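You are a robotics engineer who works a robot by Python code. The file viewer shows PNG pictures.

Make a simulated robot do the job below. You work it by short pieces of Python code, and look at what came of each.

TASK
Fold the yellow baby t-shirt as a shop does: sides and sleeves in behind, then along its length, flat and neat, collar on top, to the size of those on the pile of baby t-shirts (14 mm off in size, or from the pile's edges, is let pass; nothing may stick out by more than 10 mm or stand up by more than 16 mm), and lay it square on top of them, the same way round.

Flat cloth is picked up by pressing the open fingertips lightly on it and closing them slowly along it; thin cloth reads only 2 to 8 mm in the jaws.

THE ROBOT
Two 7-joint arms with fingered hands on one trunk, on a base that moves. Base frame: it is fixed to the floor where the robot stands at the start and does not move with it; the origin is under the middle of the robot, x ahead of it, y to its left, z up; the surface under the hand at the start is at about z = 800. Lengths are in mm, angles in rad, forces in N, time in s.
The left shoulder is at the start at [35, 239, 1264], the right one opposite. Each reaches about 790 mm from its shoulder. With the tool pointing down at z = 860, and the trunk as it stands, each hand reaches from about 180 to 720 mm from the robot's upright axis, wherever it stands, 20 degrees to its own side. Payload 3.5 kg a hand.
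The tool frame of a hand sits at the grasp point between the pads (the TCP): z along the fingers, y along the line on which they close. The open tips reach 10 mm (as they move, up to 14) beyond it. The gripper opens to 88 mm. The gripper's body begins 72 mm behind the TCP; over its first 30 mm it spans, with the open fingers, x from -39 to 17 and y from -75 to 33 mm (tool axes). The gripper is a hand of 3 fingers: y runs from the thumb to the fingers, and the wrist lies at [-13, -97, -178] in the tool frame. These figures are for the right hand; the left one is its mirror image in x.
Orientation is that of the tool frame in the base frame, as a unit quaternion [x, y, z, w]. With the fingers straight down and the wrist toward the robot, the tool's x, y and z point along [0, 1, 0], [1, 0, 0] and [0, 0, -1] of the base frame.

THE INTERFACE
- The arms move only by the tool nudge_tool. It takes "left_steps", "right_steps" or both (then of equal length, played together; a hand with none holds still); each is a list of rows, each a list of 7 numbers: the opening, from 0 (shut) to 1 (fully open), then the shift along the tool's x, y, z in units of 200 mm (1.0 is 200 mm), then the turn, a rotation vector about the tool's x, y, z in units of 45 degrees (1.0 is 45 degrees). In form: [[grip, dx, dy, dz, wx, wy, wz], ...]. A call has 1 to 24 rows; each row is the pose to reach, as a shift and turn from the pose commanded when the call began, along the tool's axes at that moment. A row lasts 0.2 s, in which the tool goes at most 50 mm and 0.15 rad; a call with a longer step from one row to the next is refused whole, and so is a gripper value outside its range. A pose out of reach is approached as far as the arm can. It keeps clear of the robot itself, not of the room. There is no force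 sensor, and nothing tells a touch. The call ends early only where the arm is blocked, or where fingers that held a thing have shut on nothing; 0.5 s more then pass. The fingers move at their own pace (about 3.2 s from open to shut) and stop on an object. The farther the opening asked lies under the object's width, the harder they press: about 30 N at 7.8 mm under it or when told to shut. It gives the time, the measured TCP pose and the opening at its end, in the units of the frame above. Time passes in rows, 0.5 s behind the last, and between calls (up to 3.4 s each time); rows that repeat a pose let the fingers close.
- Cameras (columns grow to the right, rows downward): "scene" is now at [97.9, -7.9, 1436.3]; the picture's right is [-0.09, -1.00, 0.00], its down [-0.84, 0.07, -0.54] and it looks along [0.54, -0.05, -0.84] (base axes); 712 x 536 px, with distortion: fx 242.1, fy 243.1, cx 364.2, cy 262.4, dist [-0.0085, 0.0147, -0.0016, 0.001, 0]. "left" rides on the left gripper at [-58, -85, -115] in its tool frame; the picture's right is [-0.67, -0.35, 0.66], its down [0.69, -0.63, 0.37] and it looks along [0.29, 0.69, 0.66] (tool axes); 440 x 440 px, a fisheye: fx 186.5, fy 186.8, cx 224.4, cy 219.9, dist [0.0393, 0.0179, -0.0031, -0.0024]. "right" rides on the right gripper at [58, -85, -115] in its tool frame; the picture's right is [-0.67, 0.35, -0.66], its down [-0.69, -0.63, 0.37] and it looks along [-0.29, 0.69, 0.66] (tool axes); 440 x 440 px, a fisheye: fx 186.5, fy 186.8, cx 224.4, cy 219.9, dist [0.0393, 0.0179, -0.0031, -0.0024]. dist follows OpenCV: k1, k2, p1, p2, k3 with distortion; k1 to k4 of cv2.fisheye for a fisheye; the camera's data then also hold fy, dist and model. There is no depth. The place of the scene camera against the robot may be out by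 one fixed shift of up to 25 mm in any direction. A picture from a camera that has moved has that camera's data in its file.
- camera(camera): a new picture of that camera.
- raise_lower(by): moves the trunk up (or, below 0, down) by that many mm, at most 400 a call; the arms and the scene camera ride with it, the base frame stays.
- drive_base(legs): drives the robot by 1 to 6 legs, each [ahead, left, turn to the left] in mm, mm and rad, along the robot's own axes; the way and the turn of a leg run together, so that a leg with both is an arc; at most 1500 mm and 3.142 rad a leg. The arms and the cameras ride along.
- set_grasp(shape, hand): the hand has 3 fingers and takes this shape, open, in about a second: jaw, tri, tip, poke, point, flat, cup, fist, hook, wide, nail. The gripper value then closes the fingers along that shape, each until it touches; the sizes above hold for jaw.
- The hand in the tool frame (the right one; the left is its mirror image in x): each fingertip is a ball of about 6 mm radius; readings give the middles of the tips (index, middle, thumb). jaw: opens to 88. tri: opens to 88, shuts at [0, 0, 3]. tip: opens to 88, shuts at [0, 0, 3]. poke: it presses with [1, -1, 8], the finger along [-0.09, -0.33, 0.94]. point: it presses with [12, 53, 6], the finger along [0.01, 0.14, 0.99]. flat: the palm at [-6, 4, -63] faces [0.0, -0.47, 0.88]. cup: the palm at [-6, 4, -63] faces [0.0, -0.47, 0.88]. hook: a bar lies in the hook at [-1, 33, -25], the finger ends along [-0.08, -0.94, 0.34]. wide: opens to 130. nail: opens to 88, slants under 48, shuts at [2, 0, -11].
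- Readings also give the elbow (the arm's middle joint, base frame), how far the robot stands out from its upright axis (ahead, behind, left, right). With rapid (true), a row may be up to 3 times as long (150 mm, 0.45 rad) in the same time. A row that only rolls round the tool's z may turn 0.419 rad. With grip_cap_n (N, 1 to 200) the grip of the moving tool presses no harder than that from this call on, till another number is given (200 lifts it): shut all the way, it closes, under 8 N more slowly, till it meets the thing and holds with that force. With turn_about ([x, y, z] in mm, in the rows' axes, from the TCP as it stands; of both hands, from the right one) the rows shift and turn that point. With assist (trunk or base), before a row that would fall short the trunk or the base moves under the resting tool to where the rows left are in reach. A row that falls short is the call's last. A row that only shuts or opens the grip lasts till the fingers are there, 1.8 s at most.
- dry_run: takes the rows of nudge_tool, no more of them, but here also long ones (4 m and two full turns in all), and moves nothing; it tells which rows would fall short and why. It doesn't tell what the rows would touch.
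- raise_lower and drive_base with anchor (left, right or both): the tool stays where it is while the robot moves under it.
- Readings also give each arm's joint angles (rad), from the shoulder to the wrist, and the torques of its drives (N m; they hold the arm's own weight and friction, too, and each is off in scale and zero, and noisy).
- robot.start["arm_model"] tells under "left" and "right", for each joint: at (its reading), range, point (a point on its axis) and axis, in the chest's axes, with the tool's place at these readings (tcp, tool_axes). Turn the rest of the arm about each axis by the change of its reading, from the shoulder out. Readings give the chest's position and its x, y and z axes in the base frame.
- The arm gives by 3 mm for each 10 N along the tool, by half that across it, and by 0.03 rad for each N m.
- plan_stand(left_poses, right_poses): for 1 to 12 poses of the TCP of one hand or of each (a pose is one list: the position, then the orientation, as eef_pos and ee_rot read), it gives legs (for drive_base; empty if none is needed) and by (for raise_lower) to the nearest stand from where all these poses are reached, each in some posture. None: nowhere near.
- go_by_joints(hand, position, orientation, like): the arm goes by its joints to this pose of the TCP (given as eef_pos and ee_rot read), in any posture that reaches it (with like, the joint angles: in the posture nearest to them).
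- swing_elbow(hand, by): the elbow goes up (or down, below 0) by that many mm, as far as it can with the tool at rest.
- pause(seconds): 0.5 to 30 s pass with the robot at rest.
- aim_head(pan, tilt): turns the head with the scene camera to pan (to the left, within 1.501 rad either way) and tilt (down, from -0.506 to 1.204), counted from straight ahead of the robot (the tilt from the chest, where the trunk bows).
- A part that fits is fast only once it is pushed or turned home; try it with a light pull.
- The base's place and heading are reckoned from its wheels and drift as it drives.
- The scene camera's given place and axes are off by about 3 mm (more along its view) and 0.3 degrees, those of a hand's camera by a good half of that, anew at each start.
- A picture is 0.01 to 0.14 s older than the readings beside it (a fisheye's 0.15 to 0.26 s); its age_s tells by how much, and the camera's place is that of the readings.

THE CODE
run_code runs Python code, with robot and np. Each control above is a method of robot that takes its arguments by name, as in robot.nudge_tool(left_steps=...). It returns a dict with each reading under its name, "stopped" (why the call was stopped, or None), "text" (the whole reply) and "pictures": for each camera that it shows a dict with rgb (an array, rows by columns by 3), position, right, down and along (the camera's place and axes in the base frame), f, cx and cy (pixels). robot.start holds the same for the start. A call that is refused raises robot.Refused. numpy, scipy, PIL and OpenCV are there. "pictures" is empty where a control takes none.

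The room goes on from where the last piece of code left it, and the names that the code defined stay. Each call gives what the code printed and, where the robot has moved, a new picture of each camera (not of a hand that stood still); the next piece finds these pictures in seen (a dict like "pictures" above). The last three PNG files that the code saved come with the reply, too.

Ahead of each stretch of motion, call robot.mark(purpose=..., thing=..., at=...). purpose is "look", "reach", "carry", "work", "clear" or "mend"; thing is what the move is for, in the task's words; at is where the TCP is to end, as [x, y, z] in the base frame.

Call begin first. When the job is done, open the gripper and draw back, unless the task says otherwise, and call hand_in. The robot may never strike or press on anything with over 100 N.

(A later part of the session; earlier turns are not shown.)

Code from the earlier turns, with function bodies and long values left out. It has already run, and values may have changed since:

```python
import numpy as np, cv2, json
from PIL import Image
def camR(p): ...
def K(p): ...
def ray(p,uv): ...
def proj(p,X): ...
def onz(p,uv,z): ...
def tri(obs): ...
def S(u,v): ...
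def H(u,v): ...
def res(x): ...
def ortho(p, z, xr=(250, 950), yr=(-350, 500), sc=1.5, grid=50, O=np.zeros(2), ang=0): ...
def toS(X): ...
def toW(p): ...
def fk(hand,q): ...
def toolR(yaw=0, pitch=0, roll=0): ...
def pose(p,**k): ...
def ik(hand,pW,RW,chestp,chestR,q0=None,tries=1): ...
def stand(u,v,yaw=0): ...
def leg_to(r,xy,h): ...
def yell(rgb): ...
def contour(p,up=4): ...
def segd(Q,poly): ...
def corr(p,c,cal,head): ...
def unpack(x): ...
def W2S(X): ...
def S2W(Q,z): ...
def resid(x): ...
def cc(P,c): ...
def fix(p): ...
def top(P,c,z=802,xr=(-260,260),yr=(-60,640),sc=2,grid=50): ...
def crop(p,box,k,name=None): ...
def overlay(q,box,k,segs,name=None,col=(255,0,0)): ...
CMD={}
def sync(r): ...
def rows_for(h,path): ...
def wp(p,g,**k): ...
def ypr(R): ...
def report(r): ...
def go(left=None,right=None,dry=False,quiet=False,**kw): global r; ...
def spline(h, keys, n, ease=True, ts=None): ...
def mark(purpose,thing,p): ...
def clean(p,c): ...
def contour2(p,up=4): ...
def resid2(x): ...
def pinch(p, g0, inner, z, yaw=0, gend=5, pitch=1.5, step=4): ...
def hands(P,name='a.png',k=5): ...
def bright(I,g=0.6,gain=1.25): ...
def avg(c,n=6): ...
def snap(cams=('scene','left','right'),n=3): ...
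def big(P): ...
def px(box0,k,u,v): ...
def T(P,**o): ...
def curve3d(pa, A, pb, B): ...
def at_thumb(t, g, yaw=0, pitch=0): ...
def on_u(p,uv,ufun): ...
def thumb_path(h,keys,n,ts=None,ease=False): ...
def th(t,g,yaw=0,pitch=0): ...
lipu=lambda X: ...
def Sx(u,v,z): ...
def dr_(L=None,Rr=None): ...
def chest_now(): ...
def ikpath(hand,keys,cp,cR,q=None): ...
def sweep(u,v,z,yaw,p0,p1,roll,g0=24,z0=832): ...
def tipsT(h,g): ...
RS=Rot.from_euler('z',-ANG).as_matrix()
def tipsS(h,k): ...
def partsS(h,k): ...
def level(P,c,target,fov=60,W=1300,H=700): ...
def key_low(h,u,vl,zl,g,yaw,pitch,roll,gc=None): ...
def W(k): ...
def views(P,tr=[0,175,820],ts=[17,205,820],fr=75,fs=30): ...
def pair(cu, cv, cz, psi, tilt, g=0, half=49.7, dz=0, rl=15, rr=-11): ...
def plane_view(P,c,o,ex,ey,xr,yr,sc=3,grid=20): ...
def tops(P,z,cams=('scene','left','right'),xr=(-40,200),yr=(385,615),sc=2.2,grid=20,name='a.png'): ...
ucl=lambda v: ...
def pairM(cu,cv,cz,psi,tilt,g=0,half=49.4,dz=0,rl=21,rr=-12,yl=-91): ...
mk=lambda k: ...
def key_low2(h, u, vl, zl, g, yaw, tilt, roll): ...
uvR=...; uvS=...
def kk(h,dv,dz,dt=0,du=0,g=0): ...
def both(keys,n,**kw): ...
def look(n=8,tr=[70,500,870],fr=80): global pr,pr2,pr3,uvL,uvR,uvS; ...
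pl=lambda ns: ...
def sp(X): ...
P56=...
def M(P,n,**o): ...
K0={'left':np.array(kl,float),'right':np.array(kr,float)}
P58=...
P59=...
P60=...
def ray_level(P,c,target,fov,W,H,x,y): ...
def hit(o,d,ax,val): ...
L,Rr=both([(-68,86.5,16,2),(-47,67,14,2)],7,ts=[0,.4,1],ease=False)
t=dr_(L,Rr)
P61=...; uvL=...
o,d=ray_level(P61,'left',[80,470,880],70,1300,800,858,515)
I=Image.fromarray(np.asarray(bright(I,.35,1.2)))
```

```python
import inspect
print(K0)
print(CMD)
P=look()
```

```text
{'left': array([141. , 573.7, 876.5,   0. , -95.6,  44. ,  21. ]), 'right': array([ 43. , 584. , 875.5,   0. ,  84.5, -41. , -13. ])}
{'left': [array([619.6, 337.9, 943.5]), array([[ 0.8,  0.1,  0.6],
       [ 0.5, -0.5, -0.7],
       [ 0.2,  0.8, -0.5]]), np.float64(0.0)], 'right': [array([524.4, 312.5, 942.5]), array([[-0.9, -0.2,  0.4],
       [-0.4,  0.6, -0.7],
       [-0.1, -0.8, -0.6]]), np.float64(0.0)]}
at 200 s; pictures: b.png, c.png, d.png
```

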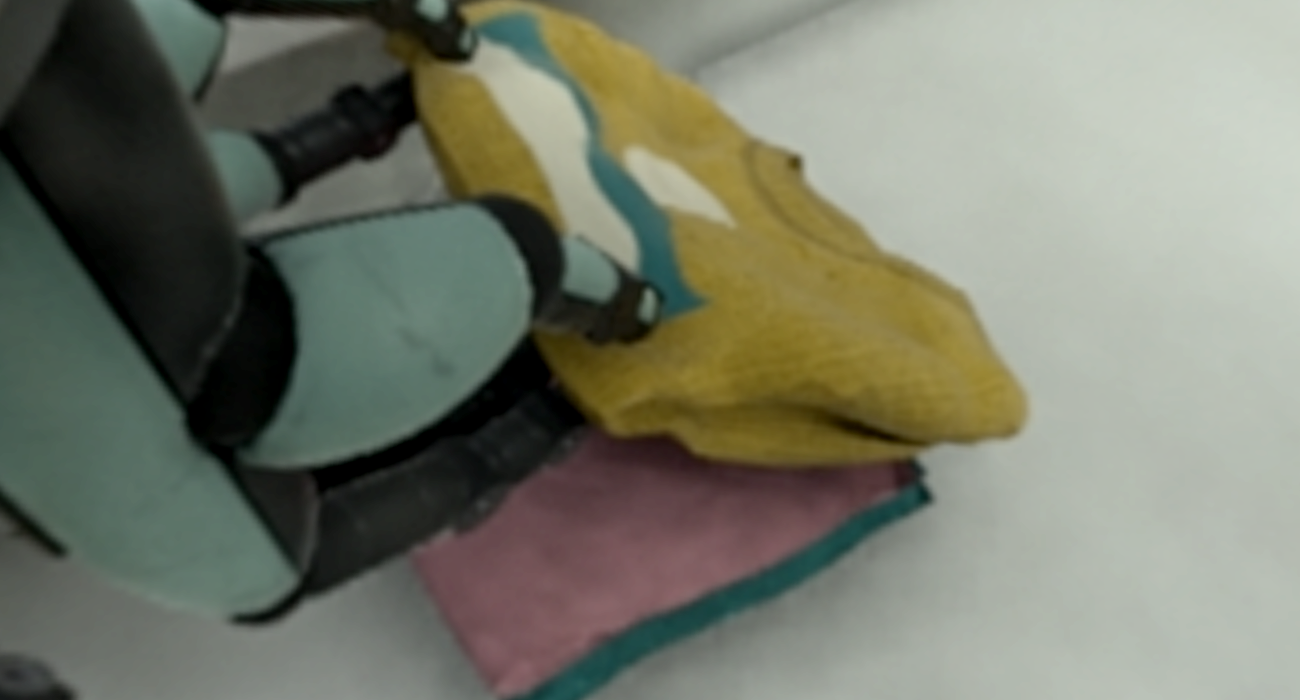

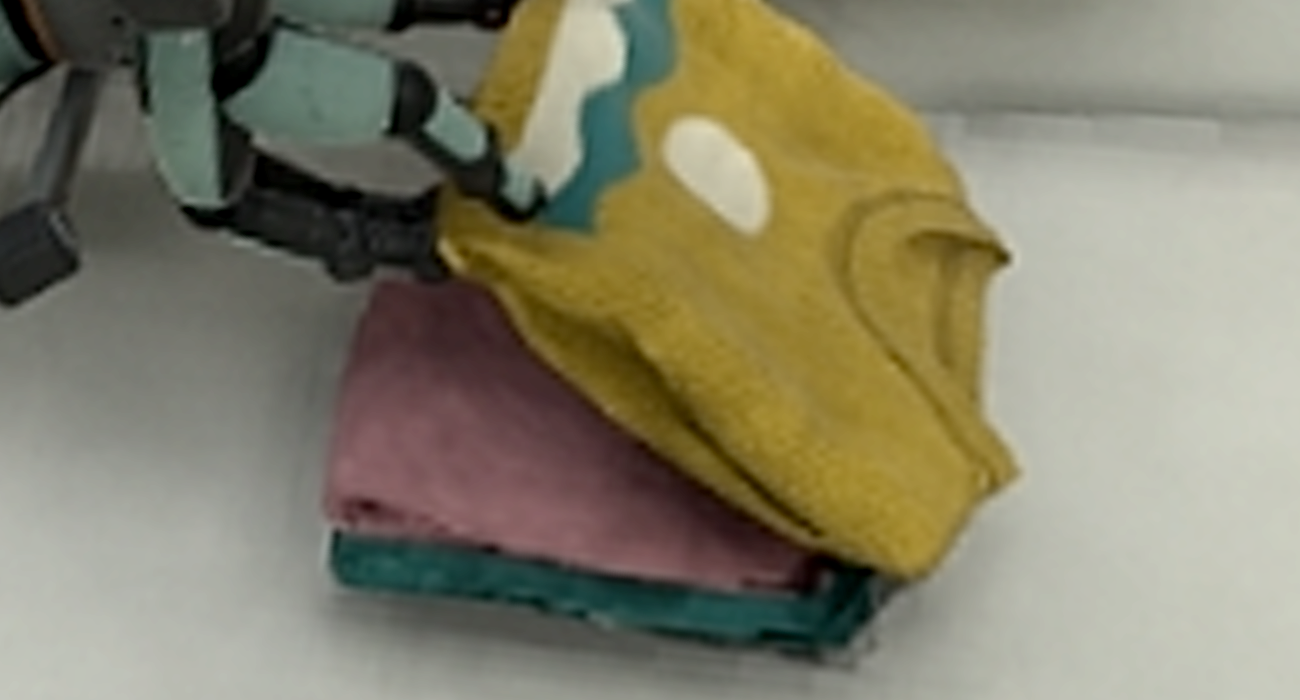

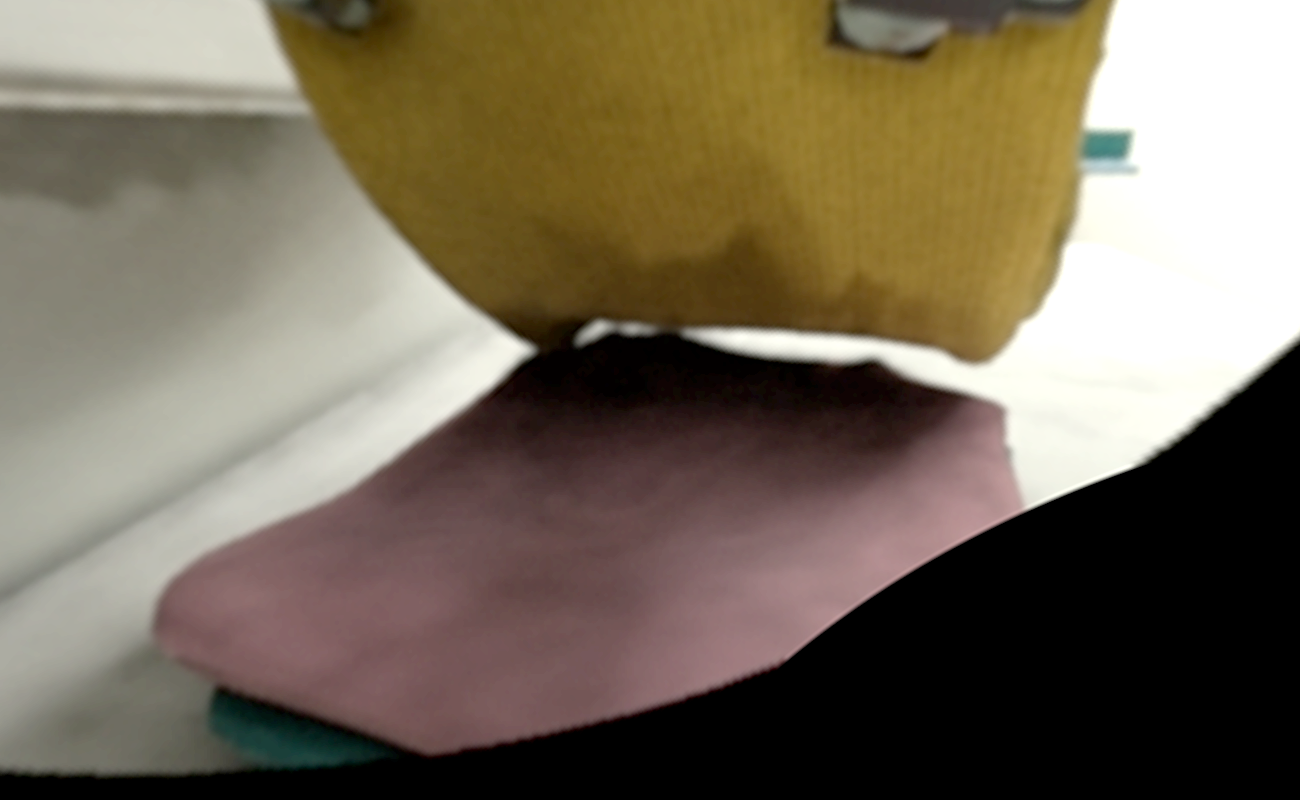

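```python
def lowdig(h,k):
    t=tipsS(h,k); return t[2] if h=='left' else t[:2].mean(0)
def updig(h,k):
    t=tipsS(h,k); return t[:2].mean(0) if h=='left' else t[2]
YAW={'left':-95.6,'right':84.5}; ROLL={'left':21,'right':-13}
def kd(h,pos,g,tilt,shut=False,roll=None,yaw=None):
    k=[0,0,0,g,YAW[h] if yaw is None else yaw,tilt if h=='left' else -tilt,ROLL[h] if roll is None else roll]
    k[:3]=np.array(pos,float)-lowdig(h,k)
    if shut: k[3]=0
    return tuple(k)
def curk(h,g=None):
    k=list(np.r_[toS(CMD[h][0]),CMD[h][2],ypr(CMD[h][1])])
    if g is not None: k[3]=g
    return k
for h in ('left','right'):
    k=curk(h,7.5); print(h,np.round(k,1),lowdig(h,k).round(1),updig(h,k).round(1)); 
    k=K0[h].copy(); k[3]=7.5; print('  flat',lowdig(h,k).round(1),updig(h,k).round(1))
DL=lowdig('left',curk('left',7.5)); DR=lowdig('right',curk('right',7.5))
DL1=DL+[0.2,2,-3]; DR1=DR+[0.2,2,-8]
L=[mk(kd('left',DL+(DL1-DL)*f,7.5,58,True)) for f in (.4,.8,1)]
Rr=[mk(kd('right',DR+(DR1-DR)*f,7.5,55-f,True)) for f in (.4,.8,1)]
for g in (14,19,24,29,34): Rr.append(mk(kd('right',DR1,g,54))); L.append(L[-1])
L1,R1=L,Rr
print(dr_(L,Rr))
Rr=[mk(kd('right',DR1,g,t)) for g,t in ((39,49),(44,41),(48,33),(50,25),(50,17),(50,9),(50,4))]
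print(dr_(L1+[L1[-1]]*7,R1+Rr))
print(partsS('right',kd('right',DR1,50,4)),tipsS('right',kd('right',DR1,50,4)).round())
print(partsS('left',kd('left',DL1,50,0)),tipsS('left',kd('left',DL1,50,0)).round())
print(partsS('left',kd('left',DL1,7.5,58)))
```

```text
left [138.3 526.7 943.5   7.5 -95.6  58.   21. ] [139.6 530.3 933.1] [140.8 519.  950. ]
  flat [142.5 579.7 867.3] [143.4 564.6 881. ]
right [ 40.3 537.  942.5   7.5  84.5 -55.  -13. ] [ 43.4 539.5 932.9] [ 40.1 528.8 949.9]
  flat [ 46.3 588.7 866.8] [ 42.6 574.3 880.7]
every row is in reach
every row is in reach
{'cam': array([ -52.,  442., 1035.]), 'c1': array([  -1.,  445., 1002.]), 'c2': array([  53.,  440., 1014.]), 'c3': array([  9., 552., 994.]), 'wrist': array([   3.,  430., 1113.])} [[ 37. 542. 923.]
 [ 50. 541. 927.]
 [ 35. 479. 930.]]
{'cam': array([  49.,  594., 1019.]), 'c1': array([102., 579., 994.]), 'c2': array([ 154.,  574., 1014.]), 'c3': array([ 91., 472., 994.]), 'wrist': array([  94.,  602., 1103.])} [[130. 470. 927.]
 [142. 469. 933.]
 [140. 532. 930.]]
{'cam': array([ 55., 656., 914.]), 'c1': array([106., 624., 909.]), 'c2': array([160., 636., 920.]), 'c3': array([ 100.,  567., 1001.]), 'wrist': array([106., 729., 949.])}
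at 200 s; pictures: scene
```

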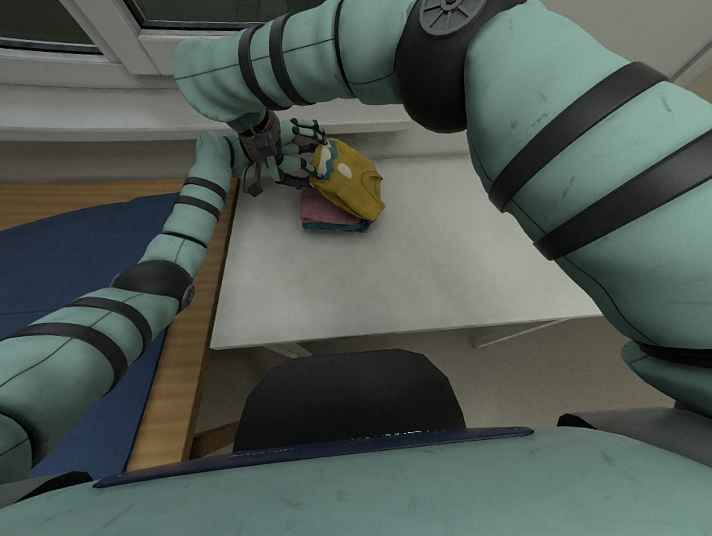

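```python
mark('mend','yellow baby t-shirt (even out the two halves at the fold)',kd('right',DR1,34,54)[:3])
go(L1,R1,grip_cap_n=12)
P62=look()
```

```text
["left joints allow a turn about the tool's z of: [2.443, -0.873]", "right joints allow a turn about the tool's z of: [0.524, -0.349]"]
t 201.8 stopped None chest z 1149.0
left S [138.6 529.6 941.1] cmd [138.5 528.7 940.5] ypr [-95.4  58.2  20.6] open 7.6 q [0.86, 0.28, -0.13, 1.01, 2.41, -1.37, -1.3]
    tips [[133.6, 521.1, 946.3], [148.1, 524.4, 949.1], [138.6, 531.9, 935.7]] tool [[-5.6, 9.1, 3.1], [9.6, 9.1, 3.0], [-0.5, -5.8, 0.8]] tq [13.0, 4.02, 3.55, 5.75, 0.71, 0.32, 0.01]
right S [ 39.8 530.7 945.2] cmd [ 39.7 531.1 945.1] ypr [ 84.4 -54.2 -12.9] open 33.7 q [1.99, 0.1, -1.8, 0.97, 2.36, -1.74, 0.1]
    tips [[36.9, 541.6, 924.0], [49.8, 542.8, 924.6], [38.9, 515.6, 963.0]] tool [[4.7, 23.3, 2.9], [-8.3, 24.3, 3.4], [-0.2, -23.3, 2.0]] tq [15.49, 6.2, 3.08, -2.19, -0.11, -0.21, -0.06]
at 202 s; pictures: scene, right, b.png, c.png, d.png
```

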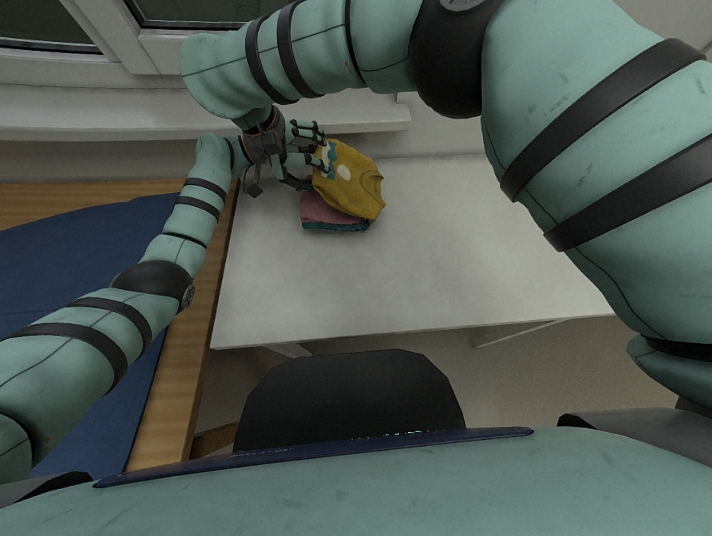

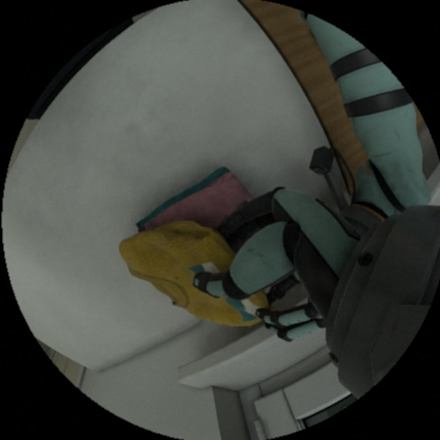

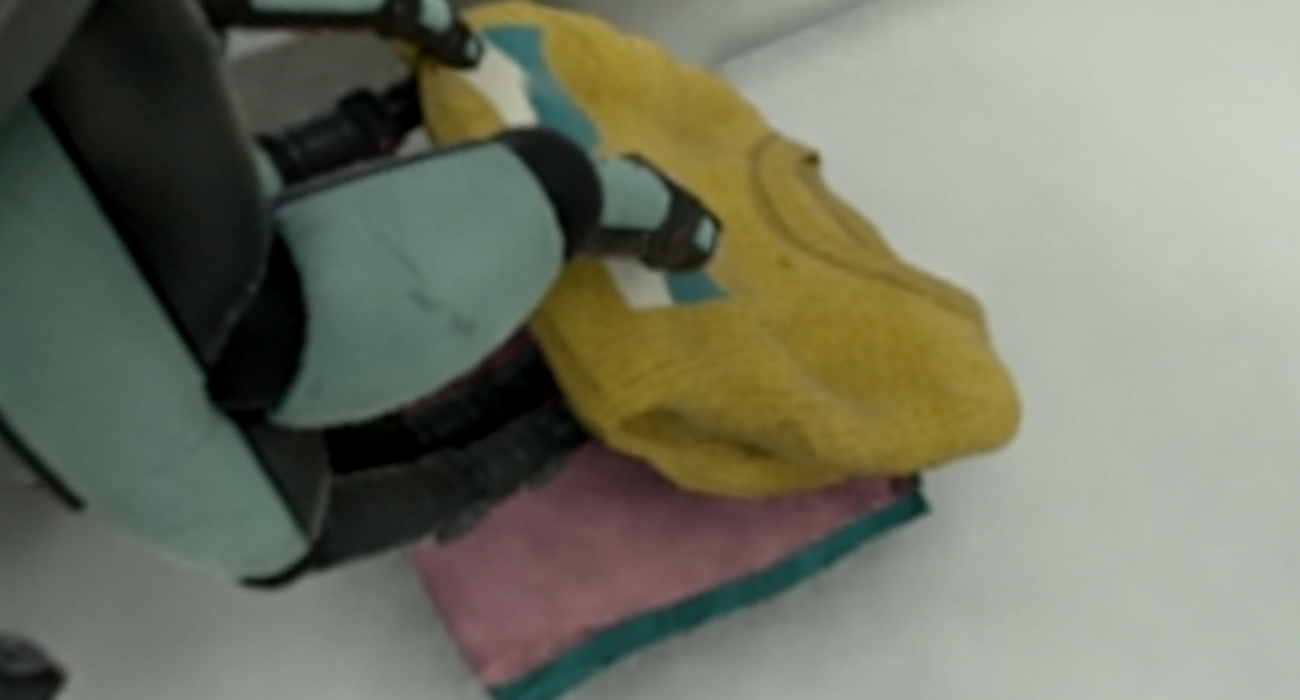

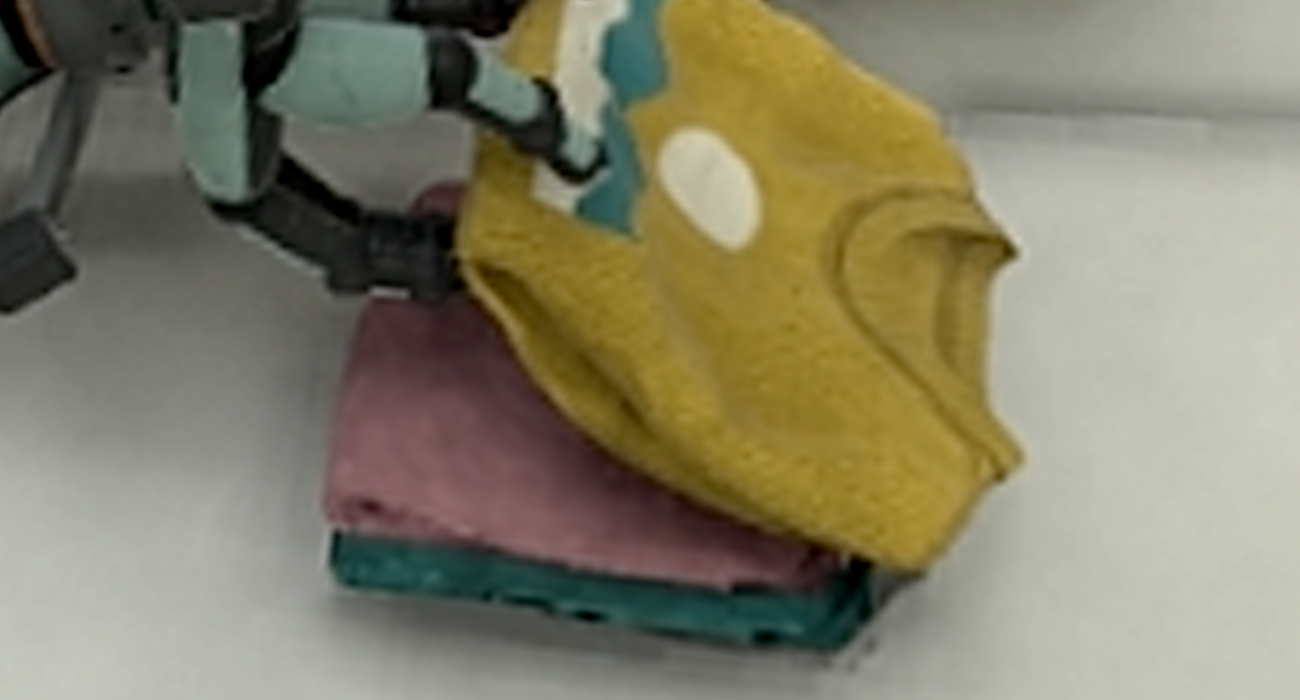

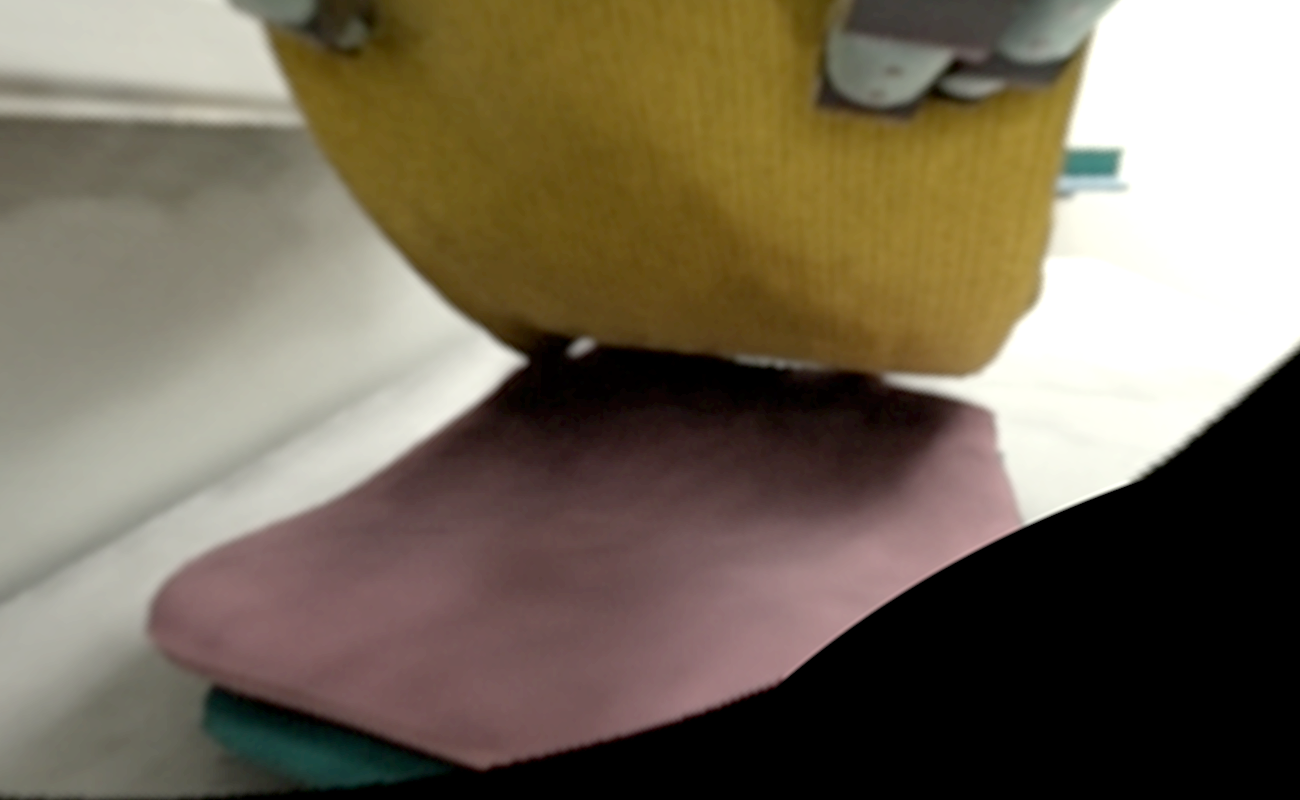

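```python
P=P62
M(P,'fold near corner',right=uvR[448,612],scene=uvS[262,465])
M(P,'bottom edge mid',right=uvR[495,745],scene=uvS[425,590])
M(P,'shoulder near',right=uvR[430,1015],scene=uvS[568,925])
M(P,'hem near',left=uvL[372,975],scene=uvS[553,845])
M(P,'tip far',right=uvR[158,818],scene=uvS[252,1015])
M(P,'tip near',right=uvR[300,975],scene=uvS[458,1022])
M(P,'print near teal',right=uvR[297,727],scene=uvS[238,637])
M(P,'print near white',right=uvR[309,632],scene=uvS[197,535])
M(P,'neck low',right=uvR[215,765],scene=uvS[290,838])
I,prx,uvx=level(P,'left',[85,535,930],fov=75,W=1300,H=800); Image.fromarray(np.asarray(bright(I,.55,1.6))).save('d.png')
```

```text
fold near corner [ 13.5 543.4 949.7] pile frame [-45.3 541.7 949.7] err 1.8
bottom edge mid [  7.4 512.9 898.5] pile frame [-48.1 510.7 898.5] err 0.3
shoulder near [-10.9 423.6 867.6] pile frame [-56.6 419.9 867.6] err 0.3
hem near [  6.1 443.3 849.3] pile frame [-41.8 441.3 849.3] err 0.2
tip far [119.5 389.  855.9] pile frame [ 76.8 399.6 855.9] err 0.4
tip near [ 31.8 394.3 862.8] pile frame [-11.  395.4 862.8] err 0.2
print near teal [ 35.6 502.1 938.6] pile frame [-18.9 503.  938.6] err 0.8
print near white [ 33.9 527.  953.7] pile frame [-23.2 527.6 953.7] err 0.3
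neck low [ 85.8 444.  877.7] pile frame [ 37.4 450.7 877.7] err 3.2
at 202 s; pictures: d.png
```

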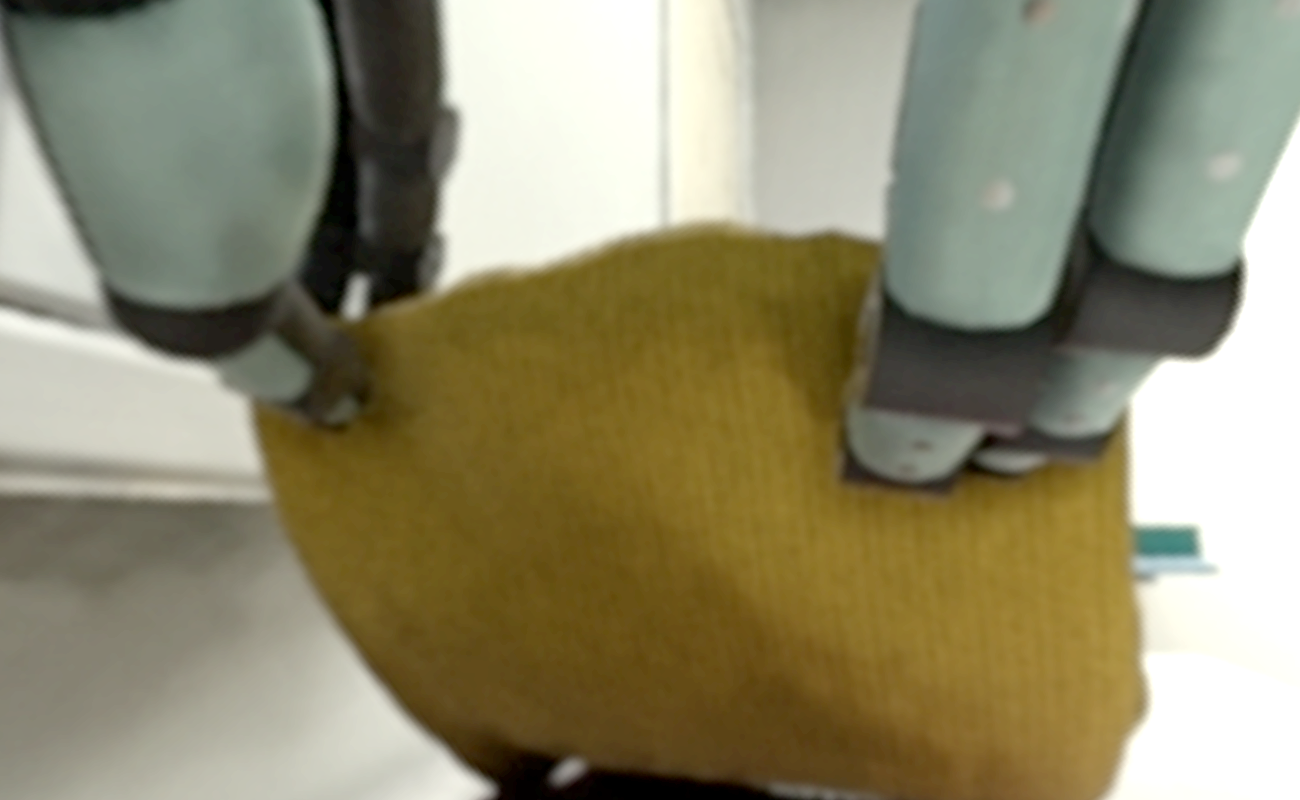

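```python
names=[n for n in globals() if n.startswith('P') and n[1:].isdigit()]
names=sorted(names,key=lambda n:int(n[1:]))[-12:]
print(names)
W=[]
for n in names[-9:]:
    Pp=globals()[n]
    I,_,_=level(Pp,'scene',[70,510,875],fov=36,W=520,H=330)
    I=np.asarray(I).copy(); cv2.putText(I,n,(5,25),0,0.8,(255,0,0),2); W.append(I)
G=np.vstack([np.hstack(W[i:i+3]) for i in (0,3,6)])
Image.fromarray(G).save('a.png')
```

```text
['P51', 'P52', 'P53', 'P54', 'P55', 'P56', 'P57', 'P58', 'P59', 'P60', 'P61', 'P62']
at 202 s; pictures: a.png
```

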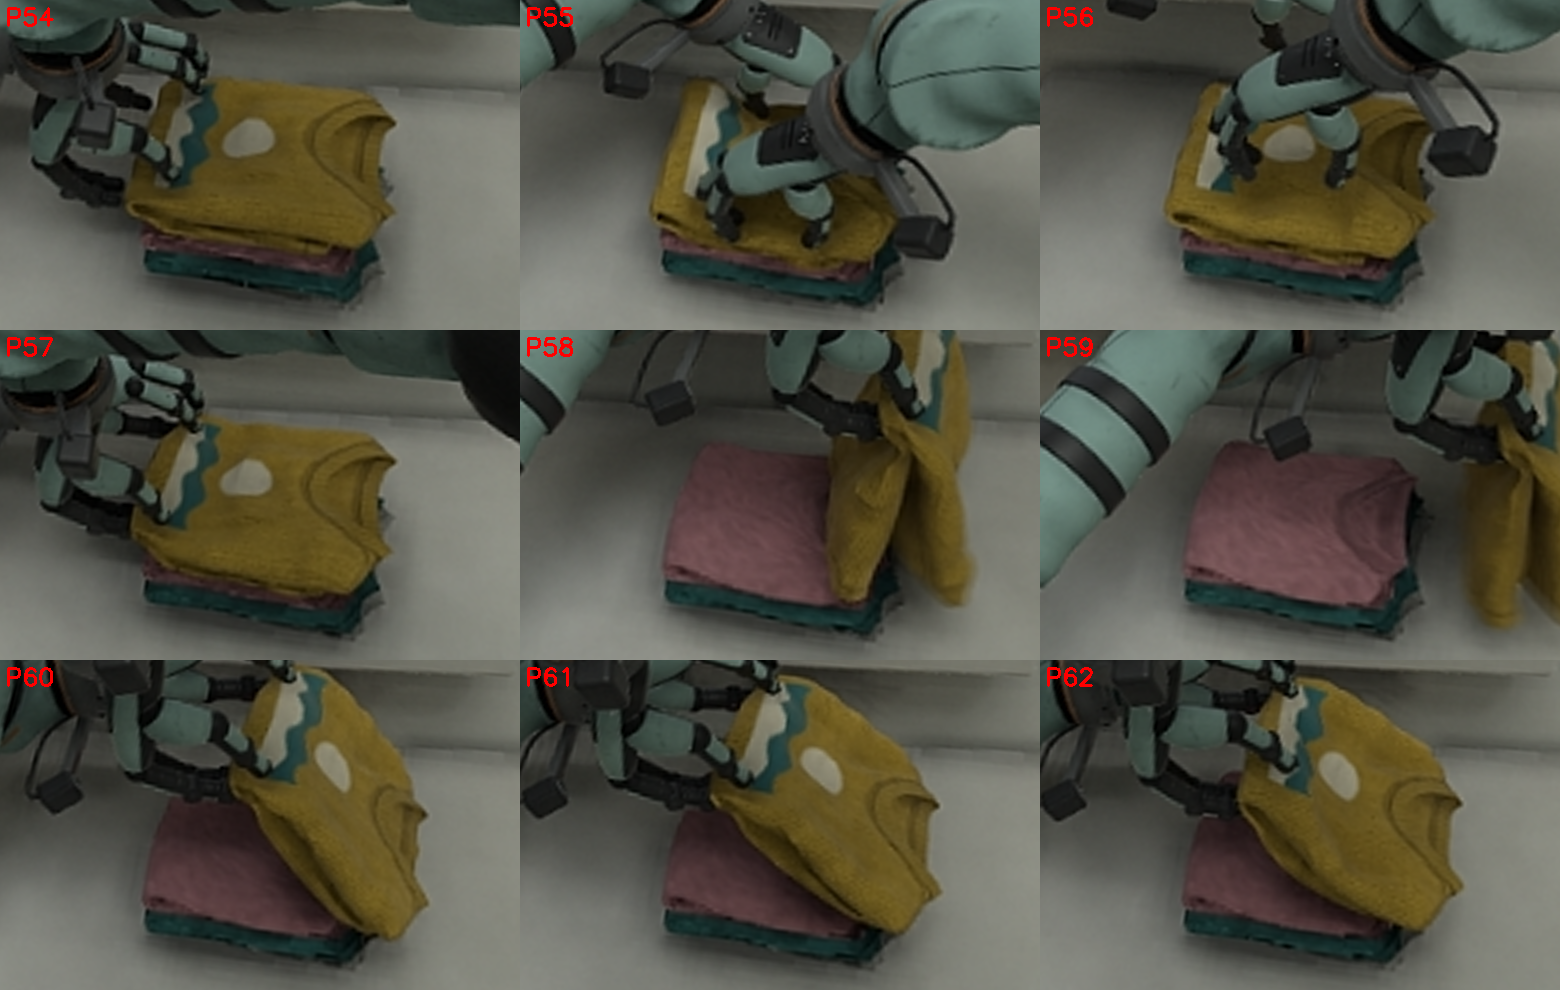

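```python
I1,p1,u1=level(P56,'scene',[60,510,875],fov=28,W=1300,H=800); Image.fromarray(np.asarray(bright(I1,.55,1.6))).save('a.png')
I2,p2,u2=level(P56,'right',[50,520,875],fov=85,W=1300,H=800); Image.fromarray(np.asarray(bright(I2,.55,1.6))).save('b.png')
I3,p3,u3=level(P62,'scene',[50,490,910],fov=28,W=1300,H=900); Image.fromarray(np.asarray(bright(I3,.55,1.6))).save('c.png')
```

```text
at 202 s; pictures: a.png, b.png, c.png
```

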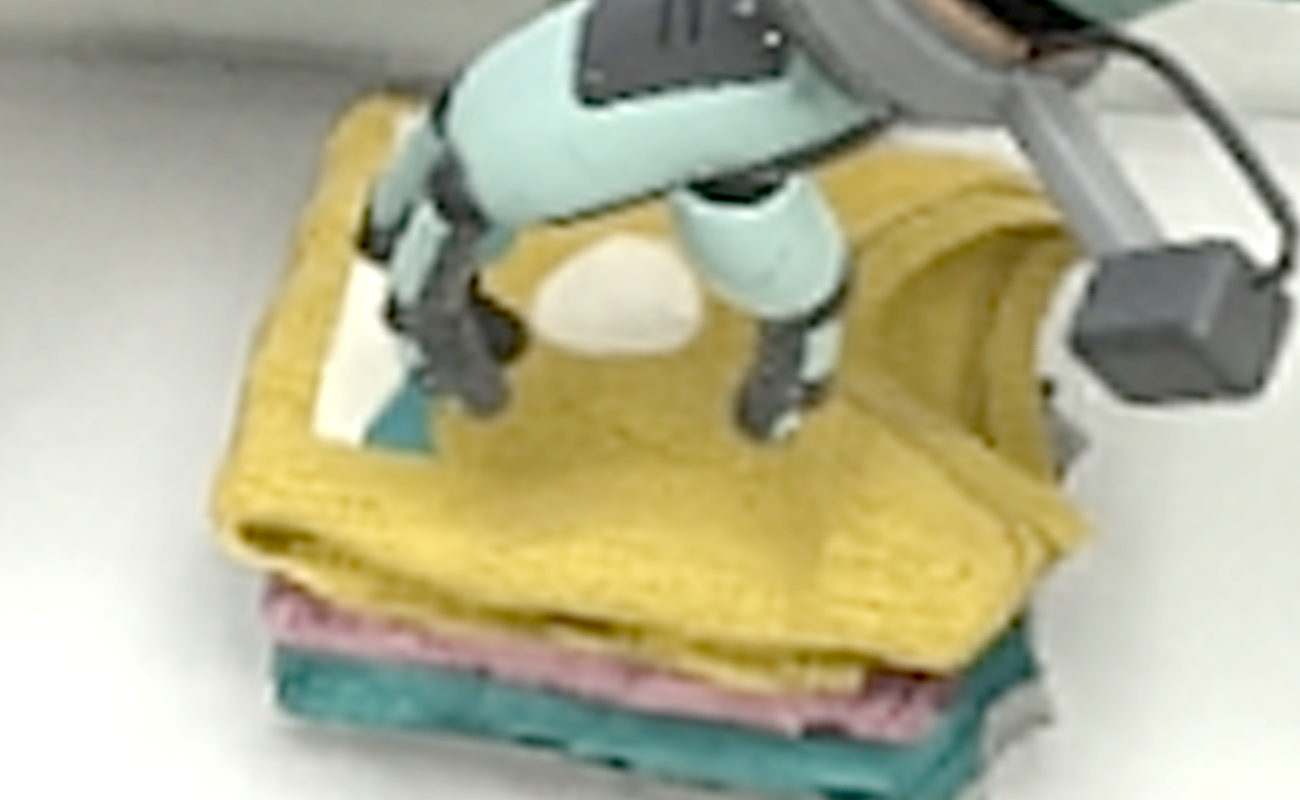

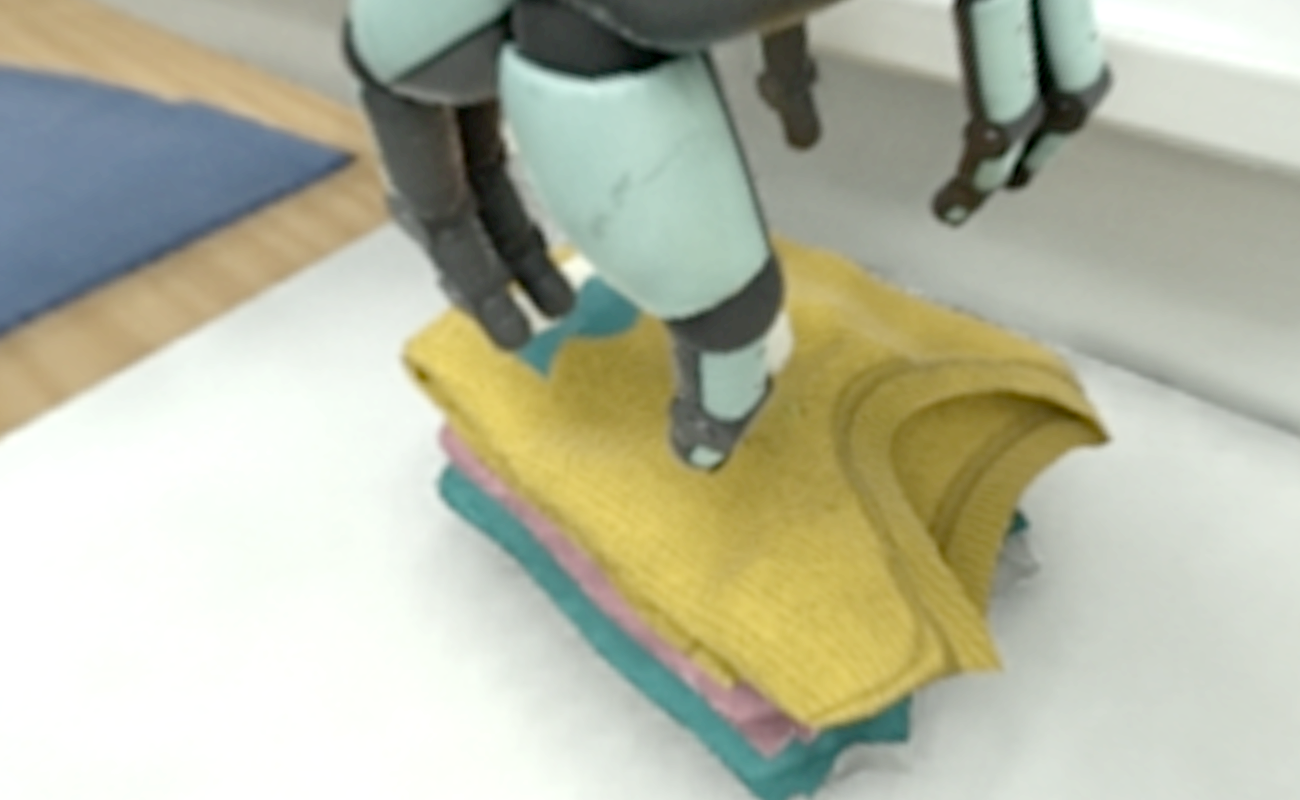

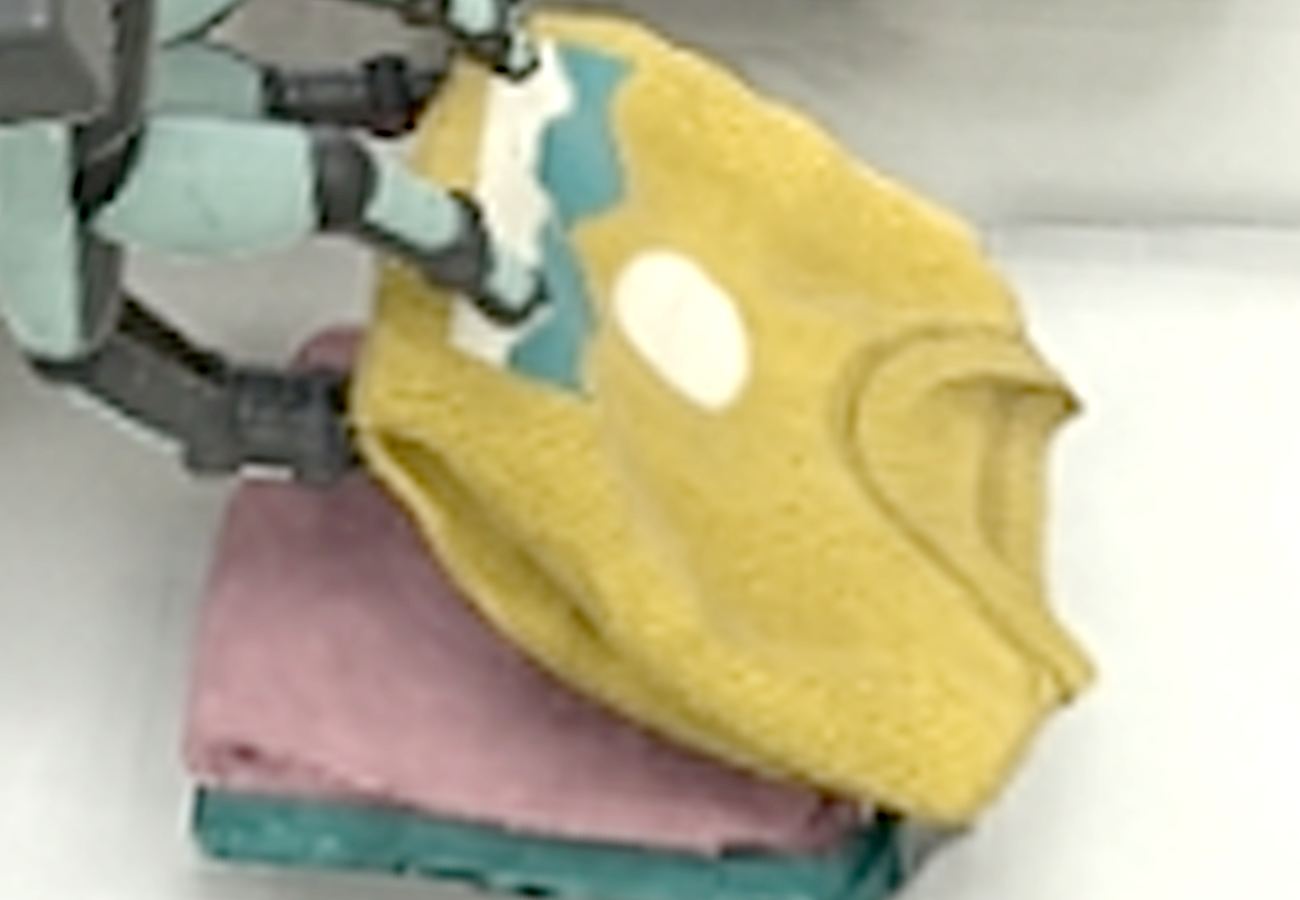

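```python
P=P56
a=M(P,'fold near corner',right=u2[352,405],scene=u1[510,213])
b=M(P,'teal tip',right=u2[377,548],scene=u1[455,437])
c=M(P,'shoulder near',right=u2[727,815],scene=u1[670,960])
d=M(P,'tip near',right=u2[668,1000],scene=u1[530,1092])
e=M(P,'hem near',right=u2[686,733],scene=u1[692,858])
print('flat: fold->teal tip',np.linalg.norm(a-b),sp(a)[1]-sp(b)[1],'fold->hem',np.linalg.norm(a-e),'teal->tip',np.linalg.norm(b-d),'fold->shoulder',np.linalg.norm(a-c))
A=np.array([13.5,543.4,949.7]);B=np.array([35.6,502.1,938.6]);D=np.array([31.8,394.3,862.8])
print('now',np.linalg.norm(A-B),np.linalg.norm((sp(A)-sp(B))[1:]),np.linalg.norm(B-D))
```

```text
fold near corner [ 24.2 600.3 870.5] pile frame [-40.8 599.4 870.5] err 0.5
teal tip [ 43.3 554.9 870.5] pile frame [-16.9 556.3 870.5] err 0.6
shoulder near [  1.3 439.5 861.1] pile frame [-46.2 437.1 861.1] err 1.5
tip near [ 28.7 413.  877.2] pile frame [-16.1 413.6 877.2] err 2.5
hem near [  3.  460.4 848.9] pile frame [-46.8 458.1 848.9] err 1.2
flat: fold->teal tip 49.31154507844933 43.10000000000002 fold->hem 143.1462105523554 teal->tip 142.82794747541513 fold->shoulder 162.7393934220498
now 48.1384461735108 40.26040238248997 131.8367171921389
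at 202 s; pictures: none, as the robot has not moved
```

```python
a_=np.radians(6.2)
def ps(p,s,z): return np.array([p*np.cos(a_)+s*np.sin(a_),-p*np.sin(a_)+s*np.cos(a_),z])
print(sp(DR1),sp(DL1),sp(ps(-15,543,925)))
def arc(s0,z0,s1,z1,hs,hz,f):
    r0,t0=np.hypot(s0-hs,z0-hz),np.arctan2(z0-hz,s0-hs); r1,t1=np.hypot(s1-hs,z1-hz),np.arctan2(z1-hz,s1-hs)
    rr=r0+(r1-r0)*f; t=t0+(t1-t0)*f; return hs+rr*np.cos(t),hz+rr*np.sin(t)
pR,sR,zR=sp(DR1); pL,sL,zL=sp(DL1)
fs=[.06,.17,.31,.46,.6,.73,.84,.93,1]
gL=[0,0,0,14,19,24,29,34,38]
tL=[58,59,60,60,58,55,52,48,45]; tR=[53,52,50,48,46,44,42,40,39]
KL=[];KR=[]
for f,g,a,b in zip(fs,gL,tL,tR):
    s,z=arc(sL,zL,574,863,445,845,f); KL.append(kd('left',ps(pL-2.5*f,s,z),g if g else 7.5,a,shut=(g==0)))
    s,z=arc(sR,zR,567,861,441,849,f); KR.append(kd('right',ps(pR-2.5*f,s,z),34+4*f,b))
for f,dz,a in ((.15,-2,42),(.4,-4,39),(.7,-5,36),(.92,-5,34),(1,-5,33)):
    KL.append(kd('left',ps(pL-2.5,574+f*27,863+dz),41,a+1,roll=21-3*f))
    KR.append(kd('right',ps(pR-2.5,567+f*29,861+dz*.8),41,a-3 if a>36 else a-1))
for a,b in zip(KL,KR): print(np.round(a,1),np.round(b,1))
L2=[mk(k) for k in KL]; R2=[mk(k) for k in KR]
print(dr_(L2,R2))
for k in (KL[3],KL[8],KL[-1]): print(partsS('left',k))
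kl=kd('left',ps(pL-2.5,596,852),34,8,roll=17); kr=kd('right',ps(pR-2.5,591,852),34,8)
print(partsS('left',kl),tipsS('left',kl).round()); print(partsS('right',kr),tipsS('right',kr).round())
```

```text
[-15.2 543.  924.9] [ 81.4 544.3 930.1] [-15. 543. 925.]
[138.6 531.5 937.    0.  -95.6  58.   21. ] [ 39.8 533.  941.7  34.2  84.5 -53.  -13. ]
[138.9 536.6 930.5   0.  -95.6  59.   21. ] [ 39.9 536.7 935.2  34.7  84.5 -52.  -13. ]
[139.2 542.4 921.7   0.  -95.6  60.   21. ] [ 40.  540.5 926.6  35.2  84.5 -50.  -13. ]
[139.2 545.9 914.6  14.  -95.6  60.   21. ] [ 40.  543.8 916.9  35.8  84.5 -48.  -13. ]
[139.1 548.2 907.   19.  -95.6  58.   21. ] [ 39.9 546.2 907.5  36.4  84.5 -46.  -13. ]
[138.9 549.1 899.5  24.  -95.6  55.   21. ] [ 39.7 547.8 898.5  36.9  84.5 -44.  -13. ]
[138.6 548.7 893.1  29.  -95.6  52.   21. ] [ 39.6 548.5 890.7  37.4  84.5 -42.  -13. ]
[138.2 547.2 887.5  34.  -95.6  48.   21. ] [ 39.4 548.7 884.1  37.7  84.5 -40.  -13. ]
[137.9 545.6 883.   38.  -95.6  45.   21. ] [ 39.2 548.8 879.1  38.   84.5 -39.  -13. ]
[138.2 547.8 881.5  41.  -95.6  43.   20.6] [ 39.6 552.  878.4  41.   84.5 -39.  -13. ]
[138.8 553.5 878.5  41.  -95.6  40.   19.8] [ 40.3 558.2 875.8  41.   84.5 -36.  -13. ]
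[139.7 560.5 876.4  41.  -95.6  37.   18.9] [ 41.2 566.5 874.7  41.   84.5 -35.  -13. ]
[140.3 565.8 875.7  41.  -95.6  35.   18.2] [ 41.8 572.3 874.   41.   84.5 -33.  -13. ]
[140.5 567.7 875.3  41.  -95.6  34.   18. ] [ 42.  574.3 873.6  41.   84.5 -32.  -13. ]
every row is in reach
{'cam': array([ 56., 672., 884.]), 'c1': array([107., 640., 880.]), 'c2': array([160., 652., 890.]), 'c3': array([101., 586., 974.]), 'wrist': array([107., 746., 916.])}
{'cam': array([ 55., 676., 884.]), 'c1': array([106., 645., 873.]), 'c2': array([159., 654., 887.]), 'c3': array([ 98., 569., 950.]), 'wrist': array([105., 739., 935.])}
{'cam': array([ 62., 698., 904.]), 'c1': array([112., 668., 886.]), 'c2': array([166., 673., 900.]), 'c3': array([103., 579., 946.]), 'wrist': array([115., 748., 965.])}
{'cam': array([ 61., 666., 938.]), 'c1': array([111., 647., 911.]), 'c2': array([164., 644., 927.]), 'c3': array([100., 541., 926.]), 'wrist': array([ 112.,  684., 1017.])} [[134. 538. 855.]
 [147. 537. 860.]
 [143. 584. 852.]]
{'cam': array([-47., 506., 968.]), 'c1': array([  2., 506., 935.]), 'c2': array([ 57., 503., 947.]), 'c3': array([ 13., 613., 919.]), 'wrist': array([   7.,  499., 1047.])} [[ 40. 590. 850.]
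 [ 53. 589. 854.]
 [ 40. 544. 859.]]
at 202 s; pictures: scene
```

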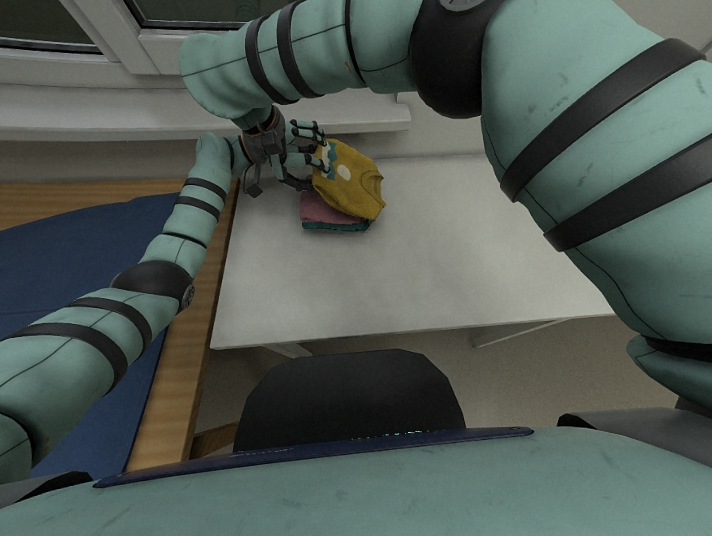

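```python
print(partsS('left',K0['left']))
tL=[58,58,57,55,52,49,46,44,42]
KL=[];KR=[]
for f,g,a,b in zip(fs,gL,tL,tR):
    s,z=arc(sL,zL,574,863,445,845,f); KL.append(kd('left',ps(pL-2.5*f,s,z),g if g else 7.5,a,shut=(g==0)))
    s,z=arc(sR,zR,567,861,441,849,f); KR.append(kd('right',ps(pR-2.5*f,s,z),34+4*f,b))
for f,dz,a,b in ((.15,-2,40,38),(.4,-4,38,36),(.7,-5,36,34),(.92,-5,35,33),(1,-5,34,32)):
    KL.append(kd('left',ps(pL-2.5,574+f*27,863+dz),41,a,roll=21-3*f))
    KR.append(kd('right',ps(pR-2.5,567+f*29,861+dz*.8),41,b))
print([partsS('left',k)['wrist'][2] for k in KL])
L2=[mk(k) for k in KL]; R2=[mk(k) for k in KR]
t=dr_(L2,R2); print(t)
if t.startswith('every row'):
    mark('carry','yellow baby t-shirt (lay it down on the pile)',KR[-1][:3])
    go(L2,R2,grip_cap_n=12)
    P63=look()
```

```text
{'cam': array([ 58., 704., 880.]), 'c1': array([109., 674., 868.]), 'c2': array([162., 682., 883.]), 'c3': array([101., 596., 943.]), 'wrist': array([108., 766., 932.])}
[np.float64(945.0), np.float64(939.0), np.float64(933.0), np.float64(933.0), np.float64(935.0), np.float64(937.0), np.float64(941.0), np.float64(942.0), np.float64(944.0), np.float64(949.0), np.float64(954.0), np.float64(959.0), np.float64(962.0), np.float64(965.0)]
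every row is in reach
["left joints allow a turn about the tool's z of: [0.698, -0.873]", "right joints allow a turn about the tool's z of: [0.873, -0.524]"]
t 205.1 stopped None chest z 1149.9
left S [141.  567.9 876.1] cmd [140.5 567.7 875.3] ypr [-95.7  34.2  17.8] open 39.6 q [0.92, 0.42, -0.31, 0.98, 2.22, -1.41, -1.24]
    tips [[135.1, 544.2, 887.0], [148.3, 545.5, 890.8], [143.4, 589.1, 859.7]] tool [[-4.7, 26.1, 3.2], [9.1, 26.1, 2.9], [-0.2, -26.9, 1.6]] tq [13.05, 5.58, 4.51, 5.28, 0.61, 0.32, 0.03]
right S [ 42.3 573.2 873.7] cmd [ 42.  574.3 873.6] ypr [ 84.4 -32.  -13. ] open 40.6 q [1.83, 0.18, -1.74, 1.12, 2.03, -1.23, 0.04]
    tips [[40.2, 592.5, 856.4], [54.1, 594.5, 858.4], [41.6, 549.5, 886.4]] tool [[4.9, 25.3, 3.6], [-9.2, 27.0, 3.3], [-1.2, -26.8, 2.1]] tq [15.15, 4.91, 3.84, -1.56, -0.11, -0.03, 0.0]
at 205 s; pictures: scene, right, left, b.png, c.png, d.png
```

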